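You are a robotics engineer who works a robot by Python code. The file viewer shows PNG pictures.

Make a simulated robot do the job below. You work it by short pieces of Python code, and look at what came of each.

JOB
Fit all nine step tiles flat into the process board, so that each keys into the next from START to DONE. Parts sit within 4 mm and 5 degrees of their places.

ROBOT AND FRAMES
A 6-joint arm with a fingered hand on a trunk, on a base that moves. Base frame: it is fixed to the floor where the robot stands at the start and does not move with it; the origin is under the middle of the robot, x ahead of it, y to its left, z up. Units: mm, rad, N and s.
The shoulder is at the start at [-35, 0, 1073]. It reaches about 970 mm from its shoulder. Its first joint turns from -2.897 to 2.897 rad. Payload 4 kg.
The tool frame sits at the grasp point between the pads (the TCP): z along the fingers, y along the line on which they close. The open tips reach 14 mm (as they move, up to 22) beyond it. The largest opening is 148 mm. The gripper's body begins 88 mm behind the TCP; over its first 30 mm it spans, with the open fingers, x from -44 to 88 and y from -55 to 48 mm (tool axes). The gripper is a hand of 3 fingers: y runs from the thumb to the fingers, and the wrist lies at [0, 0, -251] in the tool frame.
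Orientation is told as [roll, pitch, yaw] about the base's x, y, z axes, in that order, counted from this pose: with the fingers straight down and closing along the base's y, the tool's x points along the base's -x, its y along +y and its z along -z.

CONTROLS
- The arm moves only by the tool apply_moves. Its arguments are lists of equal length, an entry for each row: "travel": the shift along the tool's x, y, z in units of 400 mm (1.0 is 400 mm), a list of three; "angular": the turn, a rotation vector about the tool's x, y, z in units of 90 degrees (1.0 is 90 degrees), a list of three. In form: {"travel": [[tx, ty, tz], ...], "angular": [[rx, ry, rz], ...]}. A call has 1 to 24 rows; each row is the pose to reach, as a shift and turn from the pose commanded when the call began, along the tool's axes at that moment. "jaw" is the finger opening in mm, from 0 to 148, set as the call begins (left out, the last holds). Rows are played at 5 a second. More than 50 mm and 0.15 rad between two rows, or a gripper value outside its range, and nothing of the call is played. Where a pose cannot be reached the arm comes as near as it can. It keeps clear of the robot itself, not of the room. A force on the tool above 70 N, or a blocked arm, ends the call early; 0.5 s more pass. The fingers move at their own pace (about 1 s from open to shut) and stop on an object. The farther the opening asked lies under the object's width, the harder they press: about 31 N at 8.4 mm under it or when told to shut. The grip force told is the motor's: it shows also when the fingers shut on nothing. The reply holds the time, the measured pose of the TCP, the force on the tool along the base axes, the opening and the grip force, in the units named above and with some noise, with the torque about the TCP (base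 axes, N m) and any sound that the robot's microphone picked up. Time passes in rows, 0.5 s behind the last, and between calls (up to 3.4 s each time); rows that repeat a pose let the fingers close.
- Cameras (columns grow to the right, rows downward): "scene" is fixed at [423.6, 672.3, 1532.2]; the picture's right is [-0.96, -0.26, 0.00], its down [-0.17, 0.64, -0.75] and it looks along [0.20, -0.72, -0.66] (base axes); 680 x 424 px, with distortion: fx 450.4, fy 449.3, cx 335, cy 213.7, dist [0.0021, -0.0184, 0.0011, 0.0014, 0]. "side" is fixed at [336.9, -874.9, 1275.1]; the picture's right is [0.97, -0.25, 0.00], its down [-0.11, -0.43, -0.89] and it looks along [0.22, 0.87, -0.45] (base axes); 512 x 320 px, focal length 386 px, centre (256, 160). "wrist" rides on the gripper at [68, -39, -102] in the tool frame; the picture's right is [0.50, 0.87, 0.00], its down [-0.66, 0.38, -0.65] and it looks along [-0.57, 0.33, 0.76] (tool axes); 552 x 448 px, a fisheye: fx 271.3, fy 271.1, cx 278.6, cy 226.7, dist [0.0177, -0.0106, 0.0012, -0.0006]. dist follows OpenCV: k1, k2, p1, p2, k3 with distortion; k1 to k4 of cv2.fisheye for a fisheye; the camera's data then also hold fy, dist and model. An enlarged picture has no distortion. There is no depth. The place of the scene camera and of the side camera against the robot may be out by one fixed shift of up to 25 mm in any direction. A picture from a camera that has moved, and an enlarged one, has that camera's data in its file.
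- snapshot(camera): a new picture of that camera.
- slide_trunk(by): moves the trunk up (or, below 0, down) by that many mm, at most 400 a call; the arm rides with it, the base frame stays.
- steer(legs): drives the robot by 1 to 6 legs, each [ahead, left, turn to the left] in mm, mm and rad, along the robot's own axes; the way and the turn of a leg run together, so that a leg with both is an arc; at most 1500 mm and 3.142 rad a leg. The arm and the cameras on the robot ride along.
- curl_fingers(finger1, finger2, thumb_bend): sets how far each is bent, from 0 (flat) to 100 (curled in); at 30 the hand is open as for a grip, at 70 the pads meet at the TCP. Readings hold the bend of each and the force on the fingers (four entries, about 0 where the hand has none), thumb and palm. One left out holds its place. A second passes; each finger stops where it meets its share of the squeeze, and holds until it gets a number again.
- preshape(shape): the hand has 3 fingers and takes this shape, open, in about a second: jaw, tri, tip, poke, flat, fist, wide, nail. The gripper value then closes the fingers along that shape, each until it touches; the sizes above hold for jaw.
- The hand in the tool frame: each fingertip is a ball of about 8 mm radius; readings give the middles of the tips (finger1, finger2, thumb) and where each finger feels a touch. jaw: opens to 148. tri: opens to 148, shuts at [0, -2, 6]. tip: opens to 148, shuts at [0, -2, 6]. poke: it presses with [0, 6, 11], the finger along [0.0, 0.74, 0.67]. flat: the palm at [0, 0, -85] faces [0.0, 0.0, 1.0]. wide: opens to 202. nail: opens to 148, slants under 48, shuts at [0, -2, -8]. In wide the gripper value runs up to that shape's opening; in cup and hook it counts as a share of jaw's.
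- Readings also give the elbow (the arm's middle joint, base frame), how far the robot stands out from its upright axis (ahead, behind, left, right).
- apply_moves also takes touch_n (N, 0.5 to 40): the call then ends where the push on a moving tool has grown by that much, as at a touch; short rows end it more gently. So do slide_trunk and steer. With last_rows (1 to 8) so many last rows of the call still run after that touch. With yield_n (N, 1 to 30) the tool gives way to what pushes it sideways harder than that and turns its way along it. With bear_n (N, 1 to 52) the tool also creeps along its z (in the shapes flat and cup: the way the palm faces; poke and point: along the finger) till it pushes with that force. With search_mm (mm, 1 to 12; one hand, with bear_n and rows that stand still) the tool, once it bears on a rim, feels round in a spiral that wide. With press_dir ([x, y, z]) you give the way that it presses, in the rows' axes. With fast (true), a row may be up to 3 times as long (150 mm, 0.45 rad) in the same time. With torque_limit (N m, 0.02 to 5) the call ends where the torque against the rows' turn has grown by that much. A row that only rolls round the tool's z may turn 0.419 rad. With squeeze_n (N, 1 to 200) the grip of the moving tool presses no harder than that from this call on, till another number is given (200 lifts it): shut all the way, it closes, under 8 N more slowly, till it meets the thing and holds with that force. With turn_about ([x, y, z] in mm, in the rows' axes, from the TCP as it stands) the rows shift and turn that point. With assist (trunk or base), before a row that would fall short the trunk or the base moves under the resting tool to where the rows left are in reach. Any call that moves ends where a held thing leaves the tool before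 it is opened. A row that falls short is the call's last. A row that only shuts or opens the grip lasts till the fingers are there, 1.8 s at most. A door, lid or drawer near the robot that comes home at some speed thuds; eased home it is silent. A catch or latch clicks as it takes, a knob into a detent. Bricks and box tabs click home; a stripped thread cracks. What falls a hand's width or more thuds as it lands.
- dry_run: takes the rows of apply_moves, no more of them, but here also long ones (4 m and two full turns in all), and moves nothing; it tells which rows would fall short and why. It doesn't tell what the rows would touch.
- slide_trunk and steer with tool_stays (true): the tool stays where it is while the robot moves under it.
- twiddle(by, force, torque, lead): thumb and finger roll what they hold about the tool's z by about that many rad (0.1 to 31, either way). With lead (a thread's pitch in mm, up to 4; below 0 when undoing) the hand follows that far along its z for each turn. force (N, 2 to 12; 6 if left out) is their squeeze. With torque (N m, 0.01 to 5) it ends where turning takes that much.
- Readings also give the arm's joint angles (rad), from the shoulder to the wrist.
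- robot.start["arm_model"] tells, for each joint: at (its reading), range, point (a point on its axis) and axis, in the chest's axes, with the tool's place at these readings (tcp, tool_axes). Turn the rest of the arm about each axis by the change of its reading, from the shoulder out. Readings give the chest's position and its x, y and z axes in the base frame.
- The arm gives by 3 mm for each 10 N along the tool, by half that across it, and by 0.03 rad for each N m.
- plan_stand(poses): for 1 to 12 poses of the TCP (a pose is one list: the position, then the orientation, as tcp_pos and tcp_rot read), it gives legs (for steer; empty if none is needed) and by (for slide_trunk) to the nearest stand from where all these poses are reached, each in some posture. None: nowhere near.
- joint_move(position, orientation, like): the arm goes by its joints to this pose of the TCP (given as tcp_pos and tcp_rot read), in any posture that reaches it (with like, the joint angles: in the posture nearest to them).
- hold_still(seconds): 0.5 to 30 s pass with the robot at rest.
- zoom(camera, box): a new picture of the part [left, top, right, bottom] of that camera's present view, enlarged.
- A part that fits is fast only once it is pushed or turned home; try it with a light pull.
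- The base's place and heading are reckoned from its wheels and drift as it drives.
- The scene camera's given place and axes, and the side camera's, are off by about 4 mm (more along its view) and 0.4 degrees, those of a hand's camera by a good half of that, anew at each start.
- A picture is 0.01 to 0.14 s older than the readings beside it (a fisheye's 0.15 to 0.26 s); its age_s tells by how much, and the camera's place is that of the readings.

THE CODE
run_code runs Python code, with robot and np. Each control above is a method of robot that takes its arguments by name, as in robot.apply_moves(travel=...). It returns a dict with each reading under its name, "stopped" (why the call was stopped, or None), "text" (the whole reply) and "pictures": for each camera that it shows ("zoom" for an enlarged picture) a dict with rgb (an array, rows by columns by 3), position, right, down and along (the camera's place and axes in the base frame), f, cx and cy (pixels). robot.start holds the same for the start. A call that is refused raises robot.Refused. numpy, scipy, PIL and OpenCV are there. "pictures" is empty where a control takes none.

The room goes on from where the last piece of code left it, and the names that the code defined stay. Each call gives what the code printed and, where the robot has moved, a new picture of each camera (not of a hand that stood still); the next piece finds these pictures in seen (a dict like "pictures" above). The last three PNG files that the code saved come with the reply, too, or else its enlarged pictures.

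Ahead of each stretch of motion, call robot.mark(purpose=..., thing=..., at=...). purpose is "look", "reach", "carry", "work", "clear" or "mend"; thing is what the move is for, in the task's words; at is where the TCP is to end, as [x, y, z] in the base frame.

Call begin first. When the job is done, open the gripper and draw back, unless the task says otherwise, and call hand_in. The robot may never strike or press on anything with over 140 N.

Request:
begin()

```text
The code runs in /workdir/runs/start0.
t: 0.0
tcp_pos: [299.9, -329.4, 1117.0]
tcp_rot: [0.001, 0.0, 0.0]
wrist_force: [0.8, -0.5, 0.3]
torque: [-0.01, 0.02, -0.01]
opening: 148.0
grip_force: 0.1
shape: jaw
bend: [30.0, 30.0, 30.0]
finger forces: [0.1, 0.0, 0.1, 0.0, 0.0, 0.0]
fingertips: [[70.8, 40.9, 6.2], [-70.7, 40.7, 6.1], [0.1, -81.8, 6.1]]
joint angles: [0.867, 0.127, 0.0, 1.611, 0.134, 1.295, -2.466]
elbow: [84.0, -64.9, 1427.3]
trunk travel left (down, up): [-225.0, 92.0]
robot x, y, heading: [-1.2, 1.9, 0.004]
stands out: [382.0, 302.0, 354.0, 420.0]
chest position: [-65.0, -0.1, 1077.7]
chest axes: [[0.9857, 0.0, -0.1686], [0.0, 1.0, 0.0], [0.1686, 0.0, 0.9857]]
at 0 s; pictures: scene, wrist, side
```

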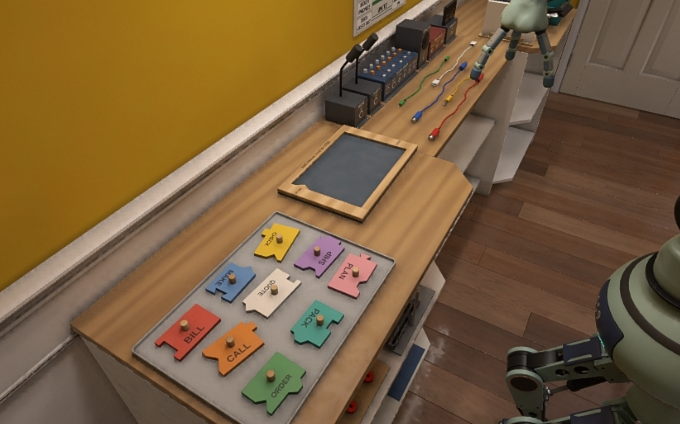

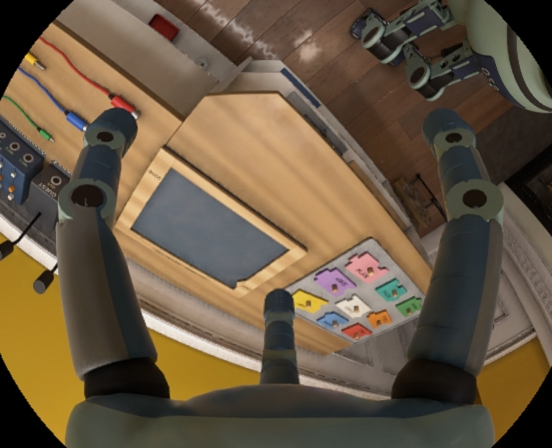

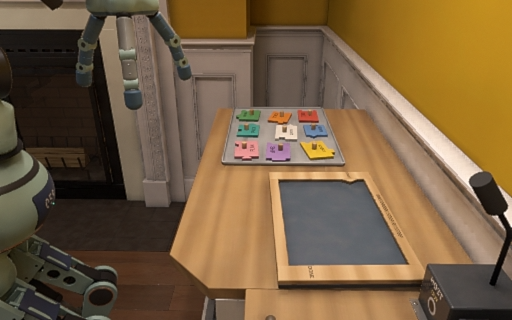

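```python
import cv2, json
from PIL import Image
print(robot.start.keys())
for k,v in robot.start.items():
    if k not in('pictures','text'): print(k,v)
for c,p in robot.start['pictures'].items():
    print(c,{k:v for k,v in p.items() if k!='rgb'})
def save(p,name,scale=1):
    im=Image.fromarray(p['rgb'] if isinstance(p,dict) else p)
    if scale!=1: im=im.resize((int(im.width*scale),int(im.height*scale)),Image.LANCZOS)
    im.save(name)
z1=robot.zoom(camera='scene',box=[120,200,410,424])['pictures']['zoom']
z2=robot.zoom(camera='scene',box=[265,110,435,230])['pictures']['zoom']
z3=robot.zoom(camera='side',box=[210,95,360,175])['pictures']['zoom']
for z in(z1,z2,z3): print(z['rgb'].shape,{k:v for k,v in z.items() if k!='rgb'})
save(z1,'z1.png');save(z2,'z2.png');save(z3,'z3.png')
```

```text
dict_keys(['stopped', 'text', 't', 'tcp_pos', 'tcp_rot', 'wrist_force', 'torque', 'opening', 'grip_force', 'shape', 'bend', 'finger forces', 'fingertips', 'joint angles', 'elbow', 'trunk travel left (down, up)', 'robot x, y, heading', 'stands out', 'chest position', 'chest axes', 'pictures', 'arm_model'])
stopped None
t 0.0
tcp_pos [299.9, -329.4, 1117.0]
tcp_rot [0.001, 0.0, 0.0]
wrist_force [0.8, -0.5, 0.3]
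torque [-0.01, 0.02, -0.01]
opening 148.0
grip_force 0.1
shape jaw
bend [30.0, 30.0, 30.0]
finger forces [0.1, 0.0, 0.1, 0.0, 0.0, 0.0]
fingertips [[70.8, 40.9, 6.2], [-70.7, 40.7, 6.1], [0.1, -81.8, 6.1]]
joint angles [0.867, 0.127, 0.0, 1.611, 0.134, 1.295, -2.466]
elbow [84.0, -64.9, 1427.3]
trunk travel left (down, up) [-225.0, 92.0]
robot x, y, heading [-1.2, 1.9, 0.004]
stands out [382.0, 302.0, 354.0, 420.0]
chest position [-65.0, -0.1, 1077.7]
chest axes [[0.9857, 0.0, -0.1686], [0.0, 1.0, 0.0], [0.1686, 0.0, 0.9857]]
arm_model {'at': [0.86656, 0.12706, 0.0, 1.61111, 0.13404, 1.29538, -2.46685], 'range': [[-2.86234, 2.86234], [-1.46608, 2.05949], [0.0, 0.0], [0.03491, 2.56563], [-2.86234, 2.86234], [-2.00713, 2.00713], [-3.00197, 3.00197]], 'point': [[30.0, 0.0, -167.5], [30.0, 0.0, 0.0], [39.2, -10.9, 111.4], [85.1, -64.9, 366.6], [159.9, -152.8, 385.6], [309.9, -329.4, 346.5], [321.7, -329.4, 277.5]], 'axis': [[0.0, 0.0, -1.0], [0.7621, 0.6475, 0.0], [0.0, 0.0, 0.0], [0.7621, 0.6475, 0.0], [0.6384, -0.7515, -0.1666], [0.7697, 0.6247, 0.1317], [0.1687, 0.0, -0.9857]], 'slides': [False, False, False, False, False, False, False], 'tcp': [352.2, -329.4, 99.4], 'tool_axes': [[-0.9857, -0.0001, -0.1687], [-0.0001, 1.0, 0.0], [0.1687, 0.0, -0.9857]]}
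scene {'position': array([ 423.6,  672.3, 1532.2]), 'right': array([-0.9648, -0.263 ,  0.    ]), 'down': array([-0.1736,  0.6369, -0.7512]), 'along': array([ 0.1975, -0.7247, -0.6601]), 'f': 450.4, 'cx': 335.0, 'cy': 213.7, 'fy': 449.3, 'dist': array([ 0.0021, -0.0184,  0.0011,  0.0014,  0.    ]), 'model': 'radial', 'age_s': 0.022}
wrist {'position': array([ 229.9, -369.2, 1218.1]), 'right': array([-5.004e-01,  8.658e-01, -5.000e-04]), 'down': array([0.6553, 0.3791, 0.6534]), 'along': array([ 0.5659,  0.3266, -0.757 ]), 'f': 271.3, 'cx': 278.6, 'cy': 226.7, 'fy': 271.1, 'dist': array([ 0.0177, -0.0106,  0.0012, -0.0006]), 'model': 'fisheye', 'age_s': 0.203}
side {'position': array([ 336.9, -874.9, 1275.1]), 'right': array([ 0.9689, -0.2473,  0.    ]), 'down': array([-0.1107, -0.4339, -0.8941]), 'along': array([ 0.2211,  0.8664, -0.4478]), 'f': 386.5, 'cx': 256.0, 'cy': 160.0, 'age_s': 0.026}
(423, 680, 3) {'position': array([ 423.6,  672.3, 1532.2]), 'right': array([-0.9648, -0.263 ,  0.    ]), 'down': array([-0.1736,  0.6369, -0.7512]), 'along': array([ 0.1975, -0.7247, -0.6601]), 'f': 847.0, 'cx': 472.5, 'cy': 26.0, 'age_s': 0.022}
(423, 680, 3) {'position': array([ 423.6,  672.3, 1532.2]), 'right': array([-0.9648, -0.263 ,  0.    ]), 'down': array([-0.1736,  0.6369, -0.7512]), 'along': array([ 0.1975, -0.7247, -0.6601]), 'f': 1584.0, 'cx': 287.4, 'cy': 366.0, 'age_s': 0.022}
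(320, 512, 3) {'position': array([ 336.9, -874.9, 1275.1]), 'right': array([ 0.9689, -0.2473,  0.    ]), 'down': array([-0.1107, -0.4339, -0.8941]), 'along': array([ 0.2211,  0.8664, -0.4478]), 'f': 1319.2, 'cx': 157.0, 'cy': 245.3, 'age_s': 0.026}
at 0 s; pictures: z1.png, z2.png, z3.png
```

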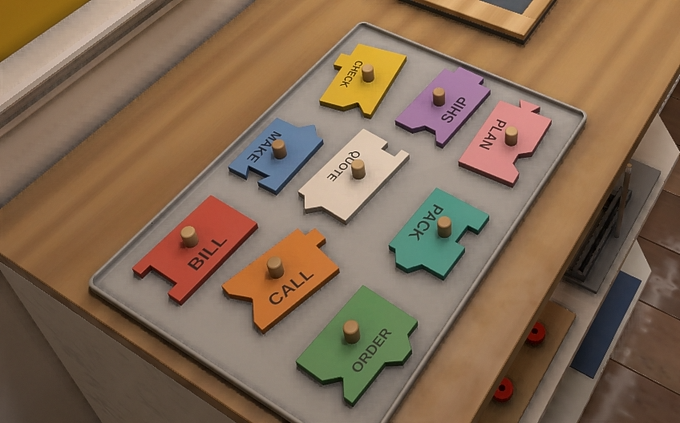

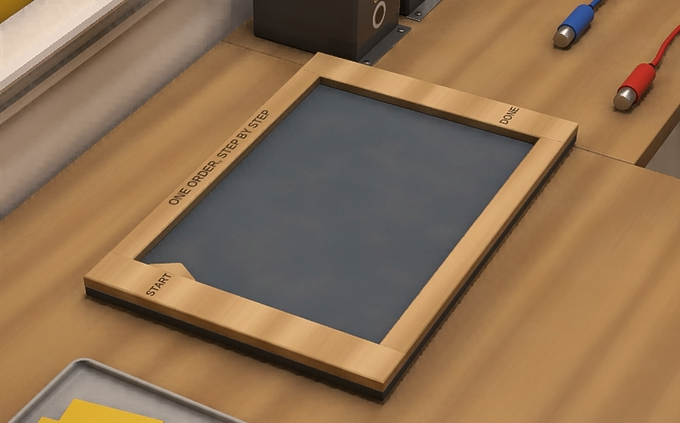

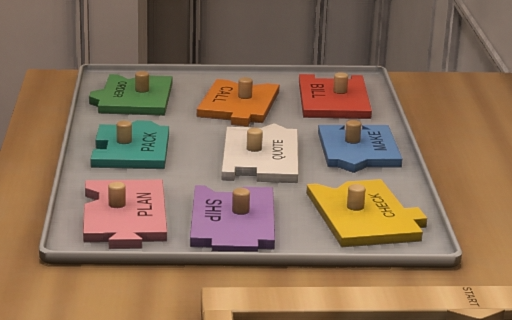

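```python
def zoom(cam,box): return robot.zoom(camera=cam,box=box)['pictures']['zoom']
def und(p,uv):
    uv=np.asarray(uv,float).reshape(-1,2)
    K=np.array([[p['f'],0,p['cx']],[0,p.get('fy',p['f']),p['cy']],[0,0,1.]])
    m=p.get('model')
    if m=='fisheye':
        d=p['dist']; x=(uv[:,0]-K[0,2])/K[0,0]; y=(uv[:,1]-K[1,2])/K[1,1]
        td=np.hypot(x,y); t=td.copy()
        for i in range(20):
            t=td/(1+d[0]*t**2+d[1]*t**4+d[2]*t**6+d[3]*t**8)
        s=np.sin(t)/np.maximum(td,1e-9)
        return np.c_[x*s,y*s,np.cos(t)]
    if m=='radial':
        n=cv2.undistortPoints(uv.reshape(-1,1,2),K,np.asarray(p['dist'],float)).reshape(-1,2)
    else:
        n=np.c_[(uv[:,0]-K[0,2])/K[0,0],(uv[:,1]-K[1,2])/K[1,1]]
    return np.c_[n,np.ones(len(n))]
def Rc(p): return np.array([p['right'],p['down'],p['along']]).T
def rays(p,uv):
    d=und(p,uv)@Rc(p).T
    return d/np.linalg.norm(d,axis=1)[:,None]
def onz(p,uv,z):
    d=rays(p,uv); o=np.asarray(p['position'])
    return o+d*((z-o[2])/d[:,2])[:,None]
def proj(p,P):
    P=np.asarray(P,float).reshape(-1,3)
    c=(P-p['position'])@Rc(p)
    m=p.get('model'); f=p['f']; fy=p.get('fy',f)
    if m=='fisheye':
        r=np.hypot(c[:,0],c[:,1]); t=np.arctan2(r,c[:,2]); d=p['dist']
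        td=t*(1+d[0]*t**2+d[1]*t**4+d[2]*t**6+d[3]*t**8); s=td/np.maximum(r,1e-9)
        return np.c_[p['cx']+f*c[:,0]*s,p['cy']+fy*c[:,1]*s]
    x=c[:,0]/c[:,2];y=c[:,1]/c[:,2]
    if m=='radial':
        k1,k2,p1,p2,k3=p['dist']; r2=x*x+y*y; g=1+k1*r2+k2*r2**2+k3*r2**3
        x,y=x*g+2*p1*x*y+p2*(r2+2*x*x), y*g+p1*(r2+2*y*y)+2*p2*x*y
    return np.c_[p['cx']+f*x,p['cy']+fy*y]
def tri(obs):
    A=np.zeros((3,3));b=np.zeros(3);L=[]
    for p,uv in obs:
        d=rays(p,uv)[0];M=np.eye(3)-np.outer(d,d);A+=M;b+=M@p['position'];L.append((M,p['position']))
    X=np.linalg.solve(A,b)
    return X,[np.linalg.norm(M@(X-o)) for M,o in L]
# knob tops
kn={'CHECK':((368,69),(356,189)),'SHIP':((439,92),(241,193)),'PLAN':((512,131),(117,188)),'MAKE':((279,145),(353,124)),'QUOTE':((358,165),(254,132)),'PACK':((444,222),(124,125)),'BILL':((188,232),(341,77)),'CALL':((275,263),(245,82)),'ORDER':((351,327),(142,76))}
for k,(a,b) in kn.items(): print(k,*tri([(z1,a),(z3,b)]))
z4=zoom('side',[255,160,435,295]); save(z4,'z4.png',2)
save(z2,'z2.png',2)
```

```text
CHECK [728.64861519  19.71566175 842.32885063] [np.float64(0.9431765780946058), np.float64(0.943176578094696)]
SHIP [637.26958989  34.44015679 842.8451416 ] [np.float64(0.5690090570266167), np.float64(0.5690090570266871)]
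PLAN [544.18541489  69.46560955 842.36007796] [np.float64(0.6180329620865813), np.float64(0.6180329620866956)]
MAKE [779.55386508 153.36192053 842.2213678 ] [np.float64(1.1907747085301934), np.float64(1.1907747085304219)]
QUOTE [688.04160098 157.17751746 842.38964299] [np.float64(0.7287462796095211), np.float64(0.7287462796092525)]
PACK [580.9120384  202.08704652 842.56109472] [np.float64(0.35293233718657885), np.float64(0.35293233718659023)]
BILL [817.28100513 277.34787356 841.36246426] [np.float64(0.6721735420994229), np.float64(0.672173542099333)]
CALL [721.20082372 286.89482997 841.35564564] [np.float64(0.7447659602386166), np.float64(0.7447659602383183)]
ORDER [628.39019798 328.9551663  841.45593785] [np.float64(0.46467969477828974), np.float64(0.4646796947782658)]
at 0 s; pictures: z4.png, z2.png
```

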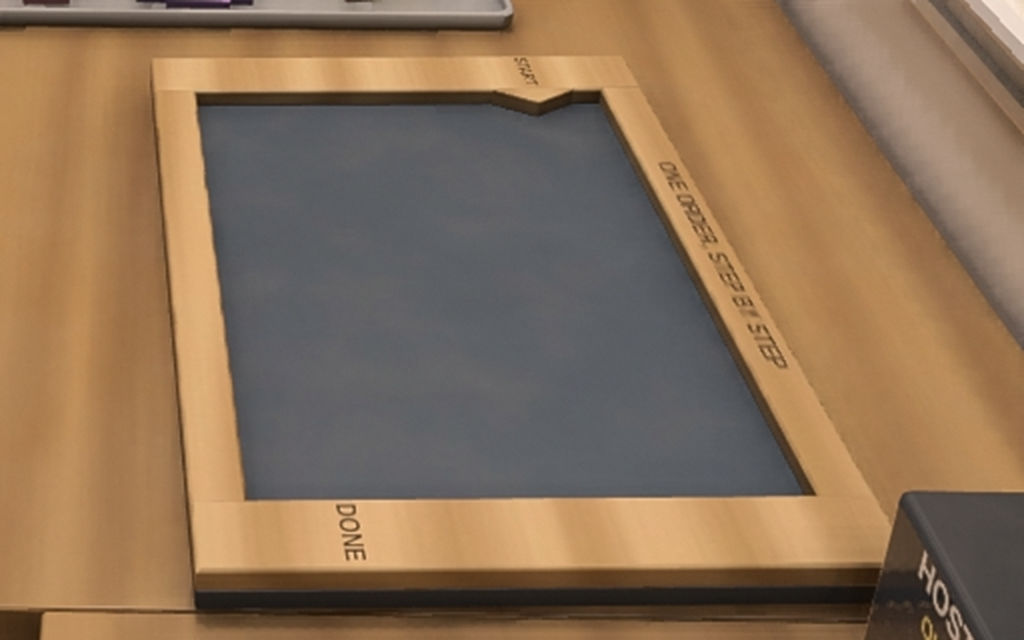

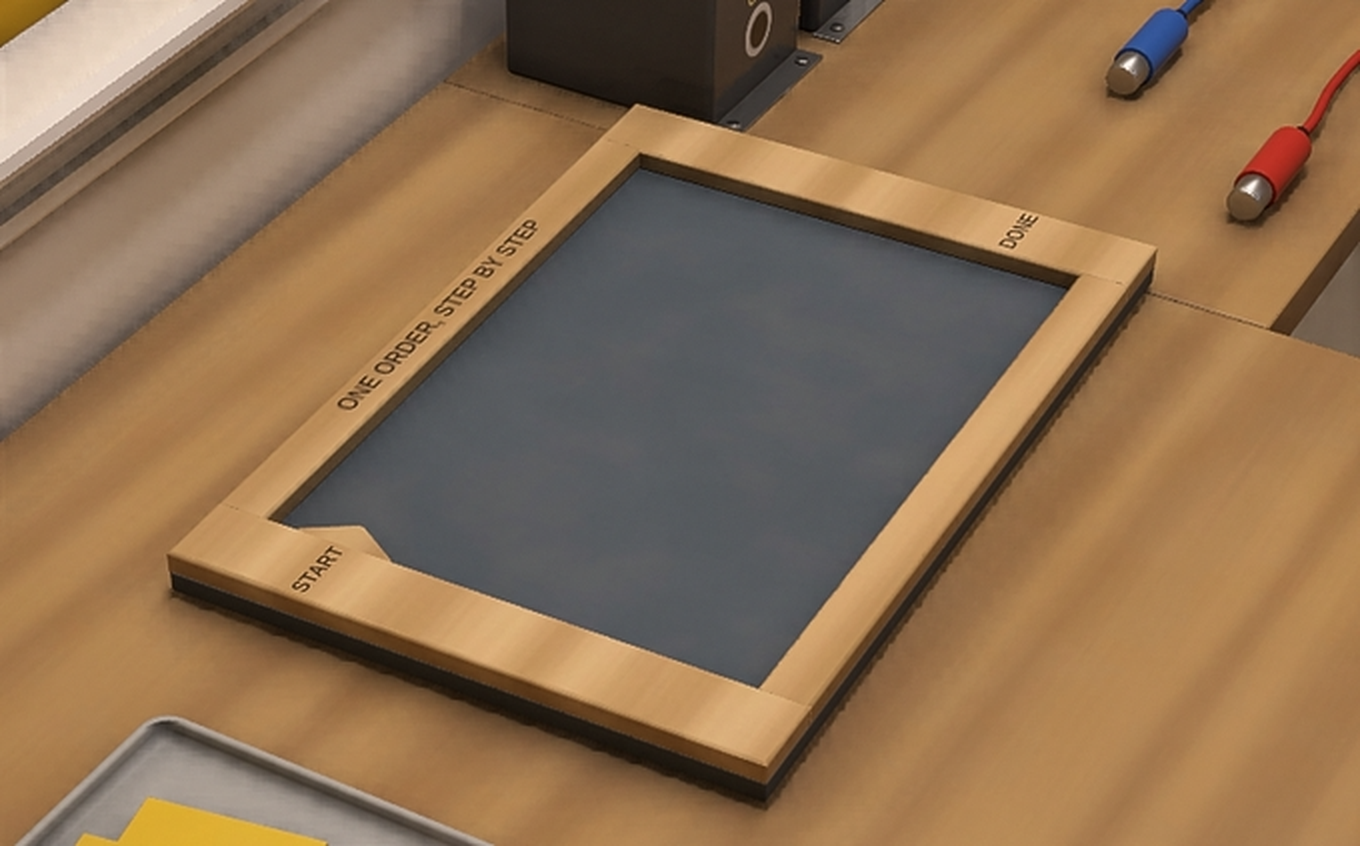

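```python
bc={'o_startwall':((167,555),(625,57)),'o_startfront':((768,767),(152,58)),'o_donefront':((1156,247),(196,572)),'i_startwall':((269,519),(601,89)),'i_startfront':((759,687),(196,92)),'i_donefront':((1078,276),(246,500)),'i_donewall':((640,153),(817,495)),'tip':((361,525),(539,101))}
BC={}
for k,(a,b) in bc.items():
    X,e=tri([(z2,(np.array(a)+.5)/2-.5),(z4,(np.array(b)+.5)/2-.5)]);BC[k]=X;print(k,X.round(1),np.round(e,1))
print(tri([(z1,(515,180)),(z3,(84,181))]))
print(tri([(z1,(407,57)),(z3,(343,239))]))
# 6x zooms across the tray
SZ=[]
for cy in (250,300,350,390):
    for cx in (185,255,325,360):
        SZ.append(zoom('scene',[cx-56,cy-35,cx+56,min(cy+35,424)]))
print(SZ[0]['f'])
def ortho(pics,z,org,ex,ey,W,H,s):
    # image x along ex, image y along ey; s px per mm
    u,v=np.meshgrid(np.arange(int(W*s))/s,np.arange(int(H*s))/s)
    P=np.array([org[0],org[1],z])+u[...,None]*np.array([*ex,0])+v[...,None]*np.array([*ey,0])
    acc=np.zeros(u.shape+(3,));w=np.zeros(u.shape)
    for p in pics:
        uv=proj(p,P.reshape(-1,3)).reshape(u.shape+(2,)).astype(np.float32)
        h,wd=p['rgb'].shape[:2]
        m=np.clip(np.minimum(np.minimum(uv[...,0],wd-1-uv[...,0]),np.minimum(uv[...,1],h-1-uv[...,1])),0,40)
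        im=cv2.remap(p['rgb'],uv[...,0],uv[...,1],cv2.INTER_CUBIC)
        acc+=im*m[...,None];w+=m
    return (acc/np.maximum(w,1e-6)[...,None]).astype(np.uint8)
```

```text
o_startwall [ 800.  -150.3  833.3] [1.3 1.3]
o_startfront [567.4 -93.9 834.8] [0.9 0.9]
o_donefront [ 483.8 -440.9  835.2] [0.2 0.2]
i_startwall [ 771.3 -178.6  834.3] [1.2 1.2]
i_startfront [ 578.9 -132.6  834.8] [0.6 0.6]
i_donefront [ 511.1 -412.   834.9] [0.3 0.3]
i_donewall [ 704.1 -458.6  834.4] [0.7 0.7]
tip [ 736.9 -182.4  835. ] [0.4 0.4]
(array([527.84117031, 122.19730461, 827.82581459]), [np.float64(0.33138663585161815), np.float64(0.3313866358516759)])
(array([698.7470941 , -29.46104962, 824.64252271]), [np.float64(1.5869501171416411), np.float64(1.5869501171417162)])
2714.5
at 0 s; pictures: 019_zoom.png, 020_zoom.png, 021_zoom.png
```

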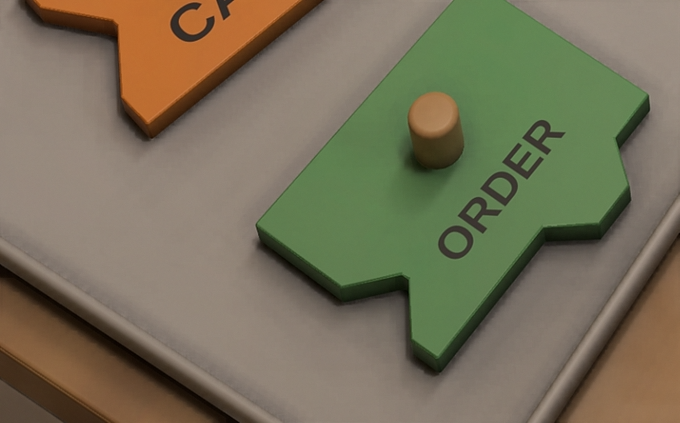

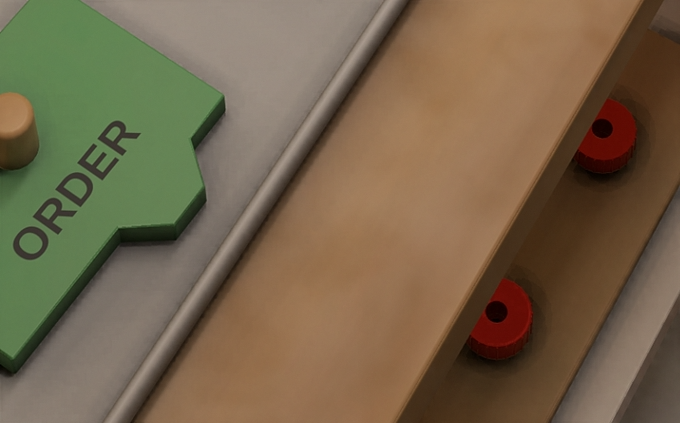

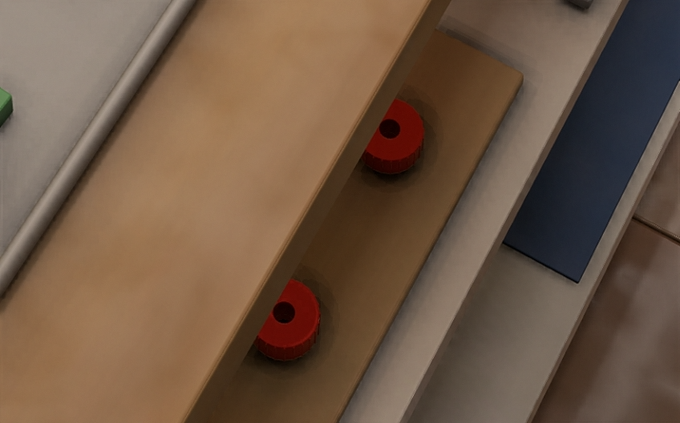

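```python
U=(BC['i_donewall']-BC['i_startwall']+BC['i_donefront']-BC['i_startfront'])[:2];U/=np.linalg.norm(U)
V=np.array([U[1],-U[0]]); print(U,V,np.degrees(np.arctan2(U[1],U[0])))
org=np.array([720,160])-U*230-V*150
O=ortho(SZ,825,org,U,V,460,340,3); save(O,'o.png')
YZ=[zoom('side',[cx-42,cy-26,cx+42,cy+26]) for cx in (260,305) for cy in (125,148)]
O2=ortho(YZ,825,org,U,V,460,340,3); save(O2,'o2.png')
```

```text
[-0.23473222 -0.97206007] [-0.97206007  0.23473222] -103.57583868237849
at 0 s; pictures: o.png, o2.png
```

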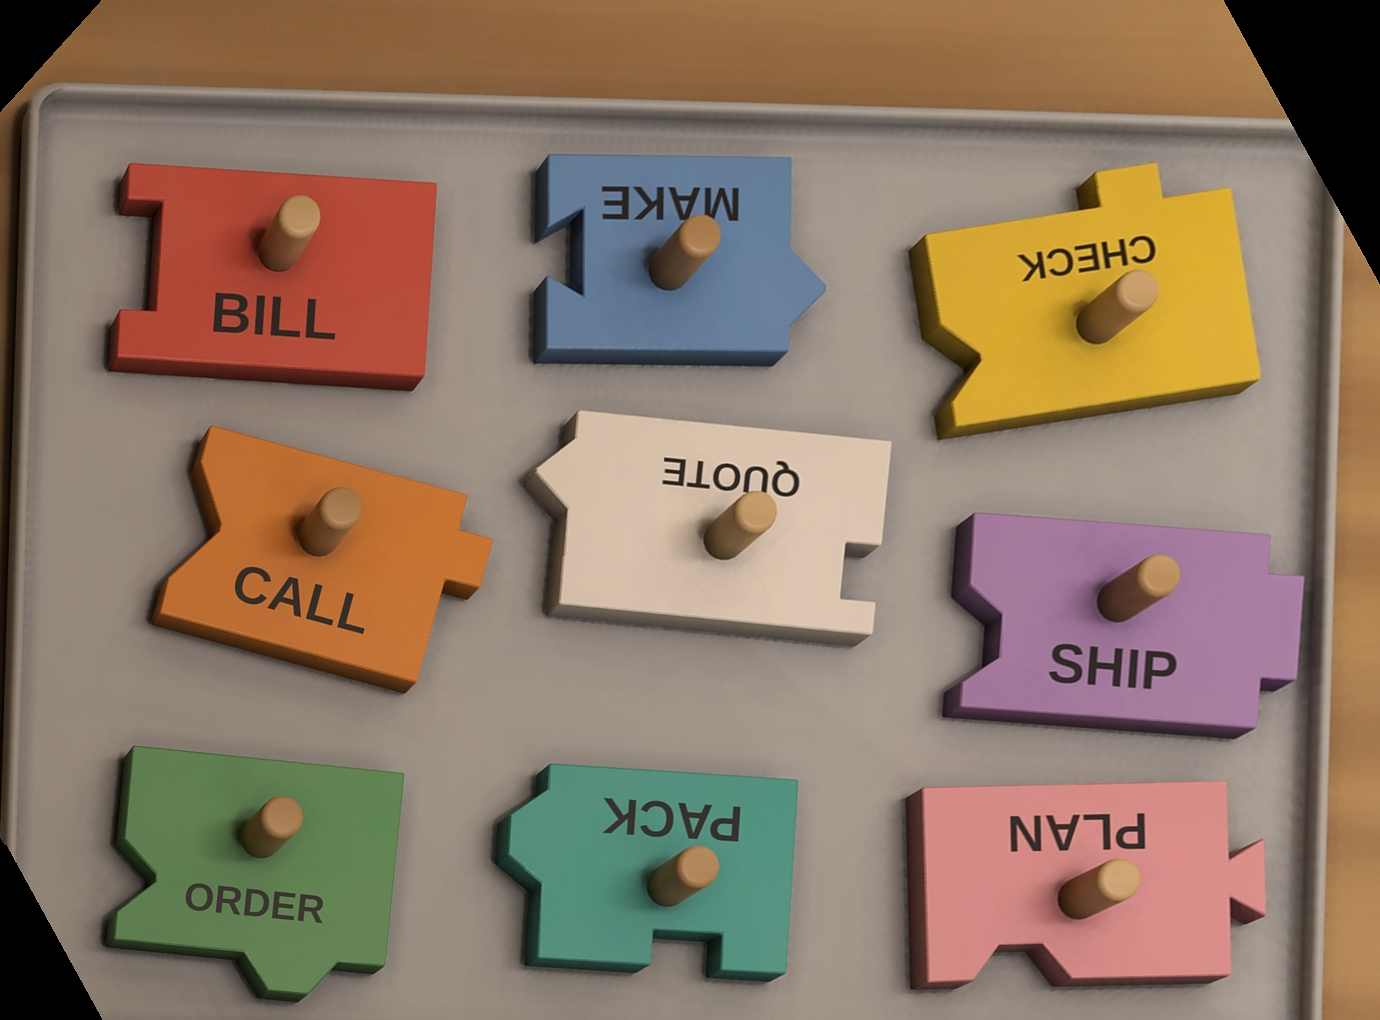

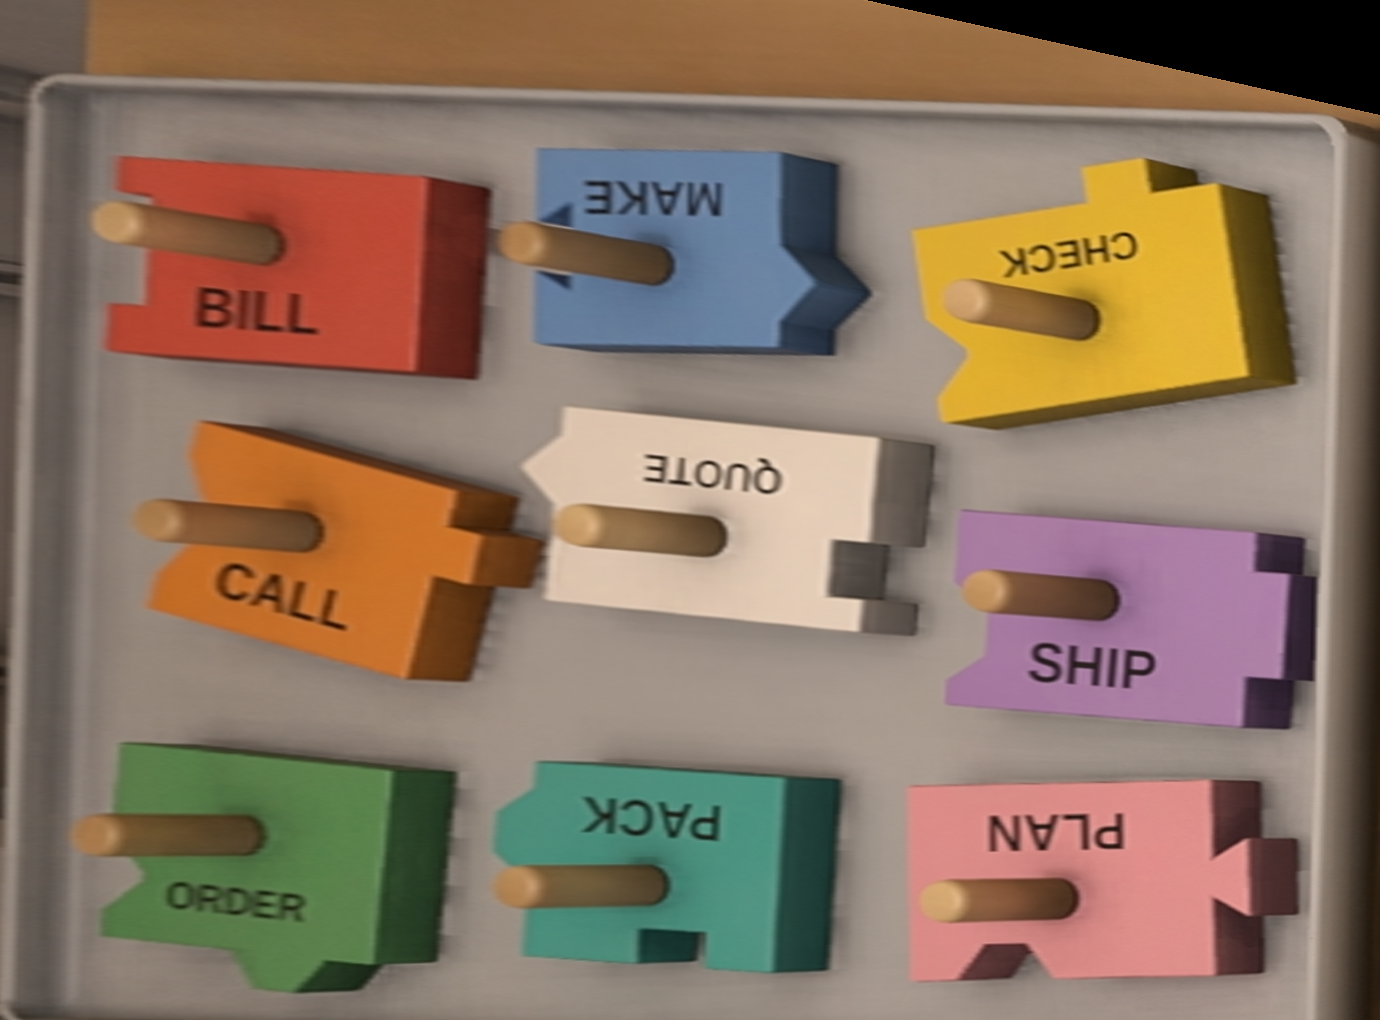

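```python
from scipy.spatial.transform import Rotation as Rot
R0=np.diag([-1.,1,-1])
def Rtool(rpy): return Rot.from_euler('xyz',rpy).as_matrix()@R0
st=robot.start
tips=np.array(st['tcp_pos'])+np.array(st['fingertips'])@Rtool(st['tcp_rot']).T
print(tips)
fa=zoom('scene',[455,20,575,95]); fb=zoom('side',[65,40,205,128])
def draw(p,P,scale=2,r=8,col=(255,0,0)):
    im=cv2.resize(p['rgb'],None,fx=scale,fy=scale,interpolation=cv2.INTER_CUBIC)
    for X,q in zip(P,proj(p,P)):
        rr=r*p['f']/np.linalg.norm(X-p['position'])*scale
        cv2.circle(im,tuple(np.round((q+.5)*scale-.5).astype(int).tolist()),int(rr),col,1)
    return im
save(draw(fa,tips),'a.png');save(draw(fb,tips),'b.png')
wz=zoom('wrist',[110,135,320,305]); print({k:v for k,v in wz.items() if k!='rgb'})
save(draw(wz,np.array(list(BC.values())),r=2),'c.png')
```

```text
[[ 229.1        -288.49382045 1110.84090309]
 [ 370.6        -288.69392035 1110.94070304]
 [ 299.8        -411.1938591  1110.81820306]]
{'position': array([ 229.9, -369.2, 1218.1]), 'right': array([-5.004e-01,  8.658e-01, -5.000e-04]), 'down': array([0.6553, 0.3791, 0.6534]), 'along': array([ 0.5659,  0.3266, -0.757 ]), 'f': 610.7, 'cx': 454.5, 'cy': 295.2, 'age_s': 0.203}
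at 0 s; pictures: a.png, b.png, c.png
```

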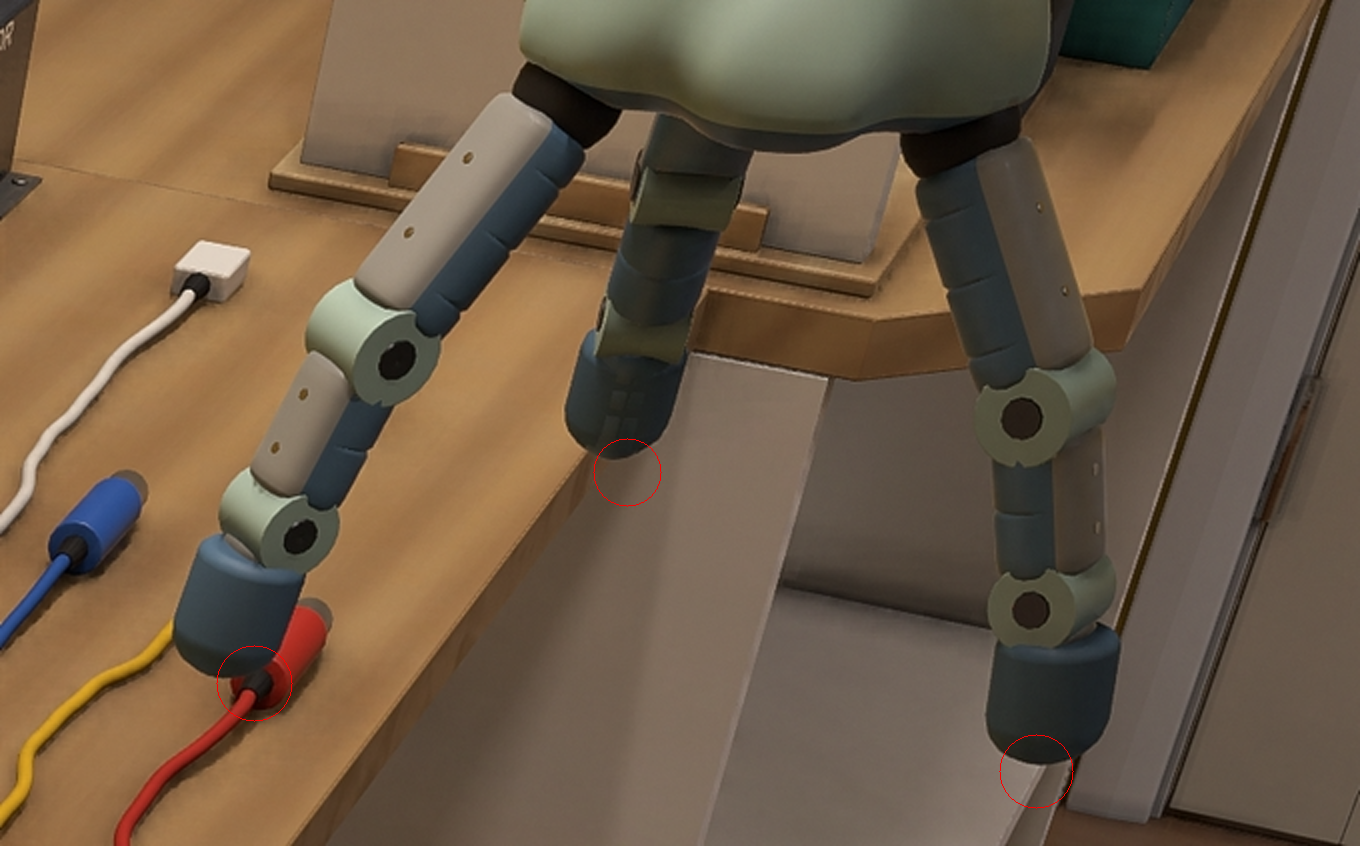

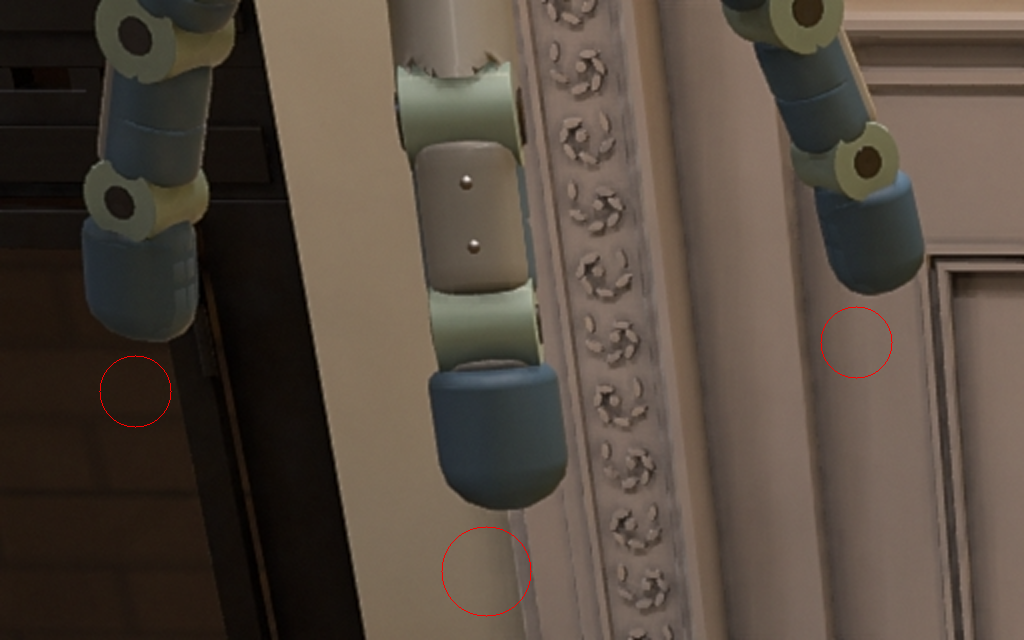

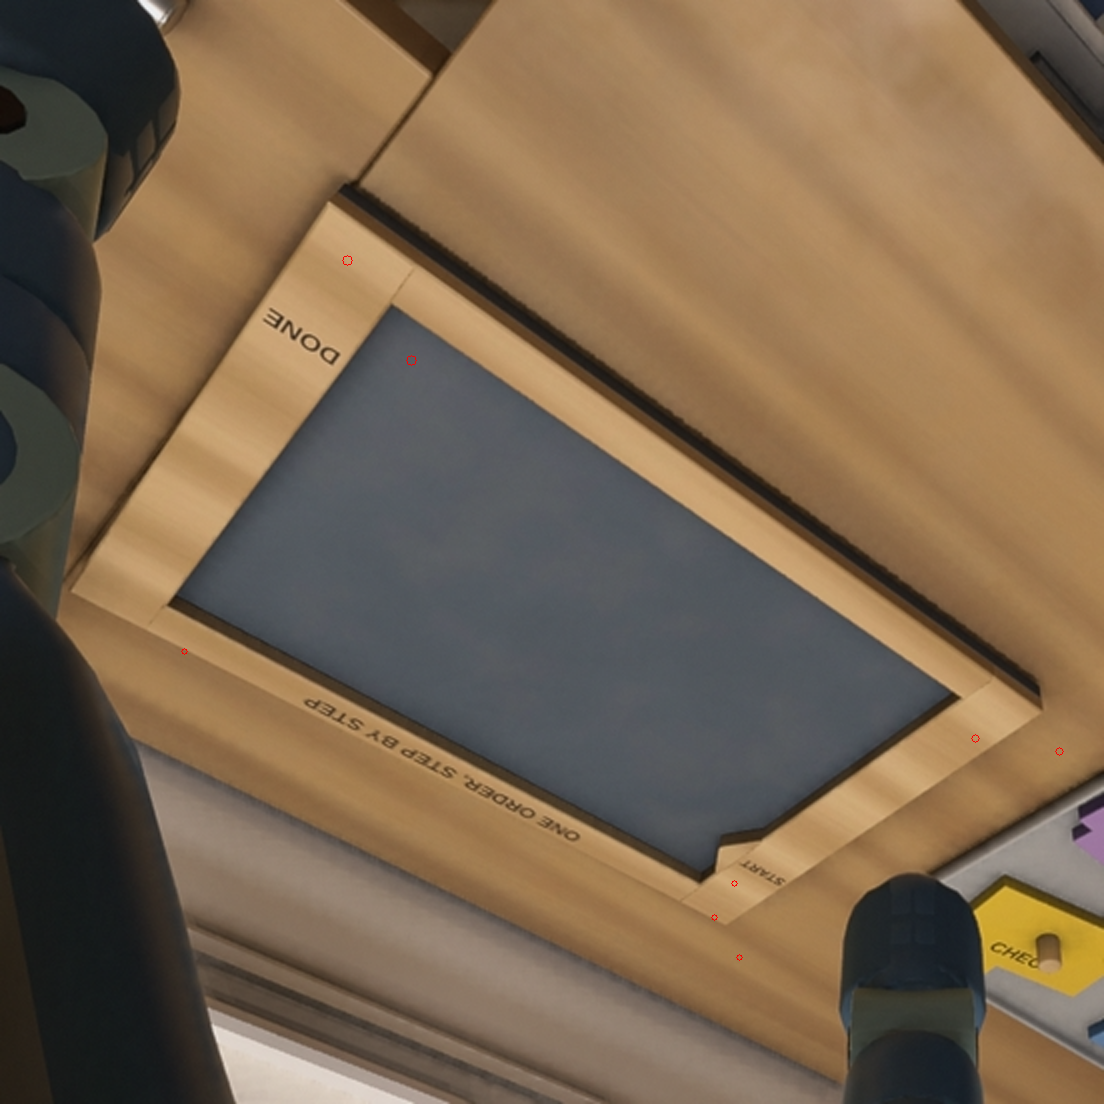

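```python
h=lambda a:(np.array(a,float)+.5)/2-.5
ft=[((1050,722),(142,300)),((228,632),(872,255)),((618,420),(502,462))]
for T,(a,b) in zip(tips,ft):
    X,e=tri([(fa,h(a)),(fb,h(b))]);print((X-T).round(1),np.round(e,1))
wc={'o_startwall':(727,923),'o_startfront':(1042,709),'o_donefront':(329,201),'i_startwall':(702,882),'i_startfront':(962,697),'i_donefront':(391,304),'i_donewall':(167,605),'tip':(719,845)}
from scipy.optimize import least_squares
def res(s):
    return np.concatenate([(proj(wz,BC[k]-s)[0]-h(wc[k])) for k in wc])
r=least_squares(res,np.zeros(3));print(r.x,np.abs(r.fun).max())
sc=robot.start['pictures']['scene'];sd=robot.start['pictures']['side']
# table edge
print(onz(sc,[(472,186),(440,250),(400,315),(345,410),(72,322),(325,120)],818).round())
print(onz(sd,[(170,254),(219,108),(208,289)],818).round())
m1=zoom('scene',[300,20,470,130]);m2=zoom('side',[390,160,512,320]);save(m1,'a.png',1.5);save(m2,'b.png',2)
m3=zoom('scene',[420,220,680,424]);save(m3,'c.png',1.5)
```

```text
[ 2.6 12.2 15. ] [0.1 0.1]
[ 6.5 12.9 14.9] [0.9 0.9]
[ 4.9 11.  14.9] [0.6 0.6]
[ 9.67616996 13.38910618 12.58365903] 1.4478998516450474
[[ 325. -310.  818.]
 [ 383.  -56.  818.]
 [ 440.  139.  818.]
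 [ 496.  345.  818.]
 [1036.  319.  818.]
 [ 786. -536.  818.]]
[[ 322. -314.  818.]
 [ 537.  449.  818.]
 [ 376. -414.  818.]]
at 0 s; pictures: a.png, b.png, c.png
```

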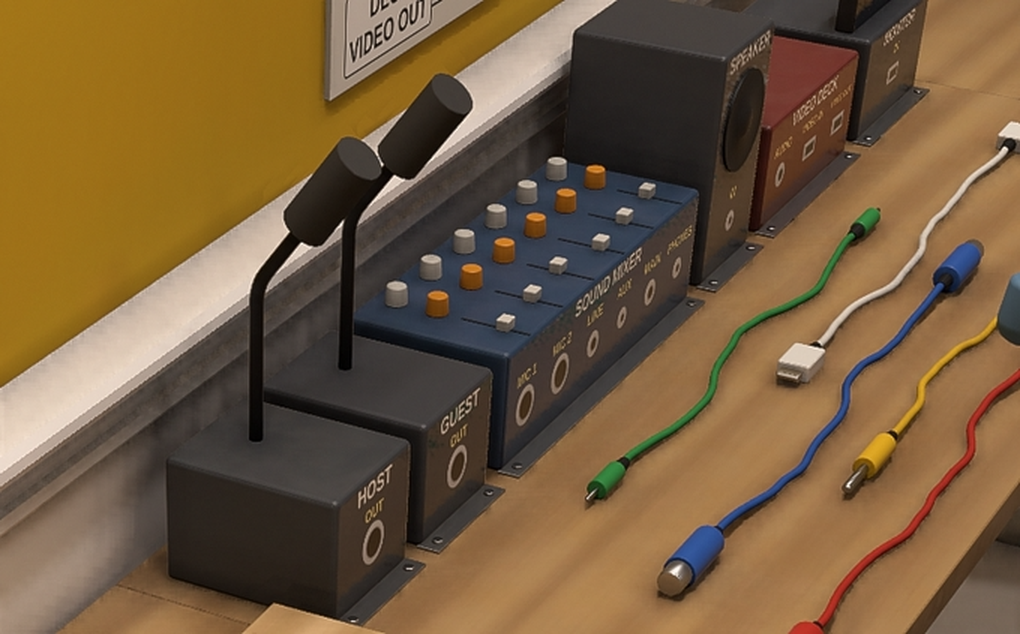

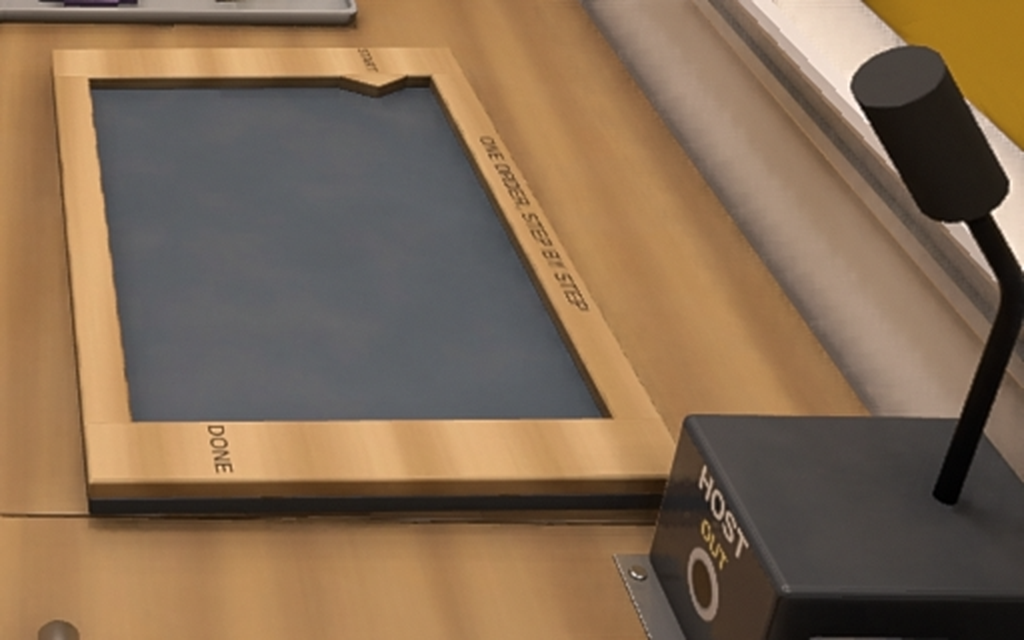

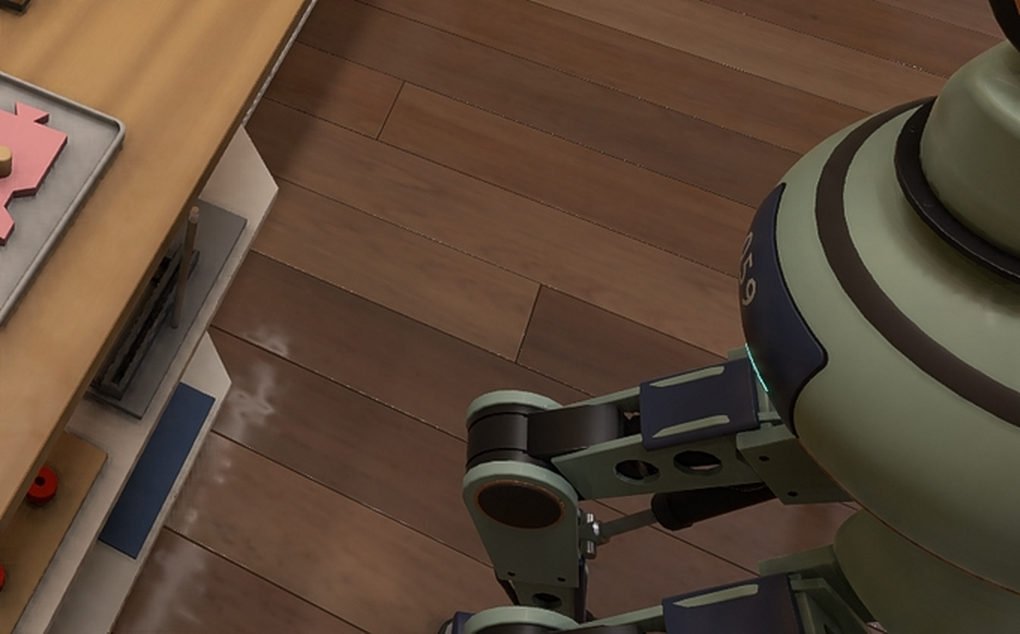

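```python
from scipy.ndimage import map_coordinates, gaussian_filter1d
px={'BILL':[(130,163),(437,183),(424,376),(117,357),(120,310),(157,311),(163,201),(127,199)],
'MAKE':[(549,154),(791,157),(791,249),(826,287),(790,326),(789,351),(547,349),(547,277),(584,296),(584,207),(548,226)],
'CHECK':[(926,235),(1101,207),(1097,172),(1157,163),(1162,198),(1230,187),(1260,379),(955,425),(951,398),(981,357),(939,326)],
'CALL':[(211,426),(467,495),(458,530),(493,539),(480,587),(444,578),(415,680),(160,612),(169,578),(221,531),(201,461)],
'QUOTE':[(579,410),(891,441),(881,544),(845,541),(840,599),(876,603),(873,634),(560,603),(568,508),(536,468),(576,436)],
'SHIP':[(974,513),(1271,535),(1268,574),(1304,576),(1297,680),(1260,678),(1256,727),(960,707),(962,683),(998,658),(1001,614),(971,585)],
'ORDER':[(133,746),(404,773),(385,965),(333,961),(306,993),(269,990),(247,953),(115,939),(118,918),(157,878),(125,838)],
'PACK':[(550,764),(798,779),(786,973),(720,969),(722,934),(652,929),(650,964),(537,958),(542,881),(508,851),(511,815),(548,790)],
'PLAN':[(923,788),(1226,781),(1228,859),(1264,839),(1266,915),(1229,897),(1230,975),(1072,979),(1044,944),(999,945),(973,981),(927,982)]}
def o2w(q,z=825): 
    q=np.array(q,float)/3; return np.c_[org+q[:,:1]*U+q[:,1:]*V,np.full(len(q),z)]
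def sample(p,P):
    uv=proj(p,P.reshape(-1,3))
    if '_f' not in p: p['_f']=p['rgb'].astype(np.float32)
    out=np.stack([map_coordinates(p['_f'][...,c],[uv[:,1],uv[:,0]],order=1,cval=np.nan) for c in range(3)],-1)
    return out.reshape(P.shape[:-1]+(3,))
def edge_pts(p,A,B,rng=1.2,step=1.0,margin=1.5,minq=6):
    L=np.linalg.norm(B-A);t=(B-A)/L;n=np.array([t[1],-t[0],0]);n/=np.linalg.norm(n)
    s=np.arange(margin,L-margin+1e-6,step)
    if len(s)==0: return np.zeros((0,3)),s
    d=np.arange(-rng-.6,rng+.61,0.1)
    P=A+s[:,None,None]*t+d[None,:,None]*n
    I=np.mean([sample(p,P+t*k) for k in(-.4,0,.4)],0)
    ok=~np.isnan(I).any((1,2)); I=np.nan_to_num(I)
    g=np.linalg.norm(gaussian_filter1d(I,2,axis=1,order=1),axis=2)*10
    g[:,:6]=0;g[:,-6:]=0
    i=g.argmax(1);q=g.max(1)
    ok&=(q>minq)&(i>6)&(i<len(d)-7)
    return (A+s[:,None]*t+d[i][:,None]*n)[ok],q[ok]
def refine_poly(p,W,rng=1.0):
    lines=[]
    for i in range(len(W)):
        A,B=W[i],W[(i+1)%len(W)]
        E,q=edge_pts(p,A,B,rng,0.5,1.2)
        t=(B-A)/np.linalg.norm(B-A);n=np.array([t[1],-t[0],0])
        if len(E)<4: lines.append((A[:2],t[:2]));continue
        s=(E-A)@t;d=(E-A)@n
        r=least_squares(lambda c:np.r_[c[0]+c[1]*(s-s.mean())-d,c[1]*2],[np.median(d),0],loss='cauchy',f_scale=.15)
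        lines.append(((A+s.mean()*t+r.x[0]*n)[:2],(t+r.x[1]*n)[:2]))
    out=[]
    for i in range(len(W)):
        (a,t),(b,u)=lines[i-1],lines[i]
        k=np.linalg.solve(np.c_[t,-u],b-a);out.append([*(a+k[0]*t),W[i][2]])
    return np.array(out)
def zoom_at(cam,P,half=None):
    base={'scene':sc,'side':sd}[cam]
    u,v=proj(base,P)[0];H,W=base['rgb'].shape[:2]
    hw=W/12 if half is None else half;hh=hw*H/W
    u=np.clip(u,hw,W-hw);v=np.clip(v,hh,H-hh)
    return zoom(cam,[float(u-hw),float(v-hh),float(u+hw),float(v+hh)])
TZ={};PW={};PW2={}
for k in px:
    W=o2w(px[k]); a=zoom_at('scene',W.mean(0));b=zoom_at('side',W.mean(0));TZ[k]=(a,b)
    PW[k]=refine_poly(a,refine_poly(a,W),0.6)
    W2=W-np.r_[U*3.9+V*1.0,0]
    PW2[k]=refine_poly(b,refine_poly(b,W2,2.0),1.2)
def overlay(p,polys,scale=1,col=(0,255,255)):
    im=cv2.resize(p['rgb'],None,fx=scale,fy=scale,interpolation=cv2.INTER_CUBIC)
    for W in polys:
        q=(proj(p,W)+.5)*scale-.5
        cv2.polylines(im,[np.round(q*16).astype(np.int32)],True,col,1,cv2.LINE_AA,4)
    return im
def grid(ims,n): 
    H=max(i.shape[0] for i in ims);W=max(i.shape[1] for i in ims)
    ims=[np.pad(i,((0,H-i.shape[0]),(0,W-i.shape[1]),(0,0))) for i in ims]
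    while len(ims)%n: ims.append(np.zeros_like(ims[0]))
    return np.vstack([np.hstack(ims[i:i+n]) for i in range(0,len(ims),n)])
save(grid([overlay(TZ[k][0],[PW[k]])[:,90:590] for k in px],3),'a.png')
save(grid([overlay(TZ[k][1],[PW2[k]],2)[160:480,250:770] for k in px],3),'b.png')
```

```text
at 0 s; pictures: a.png, b.png
```

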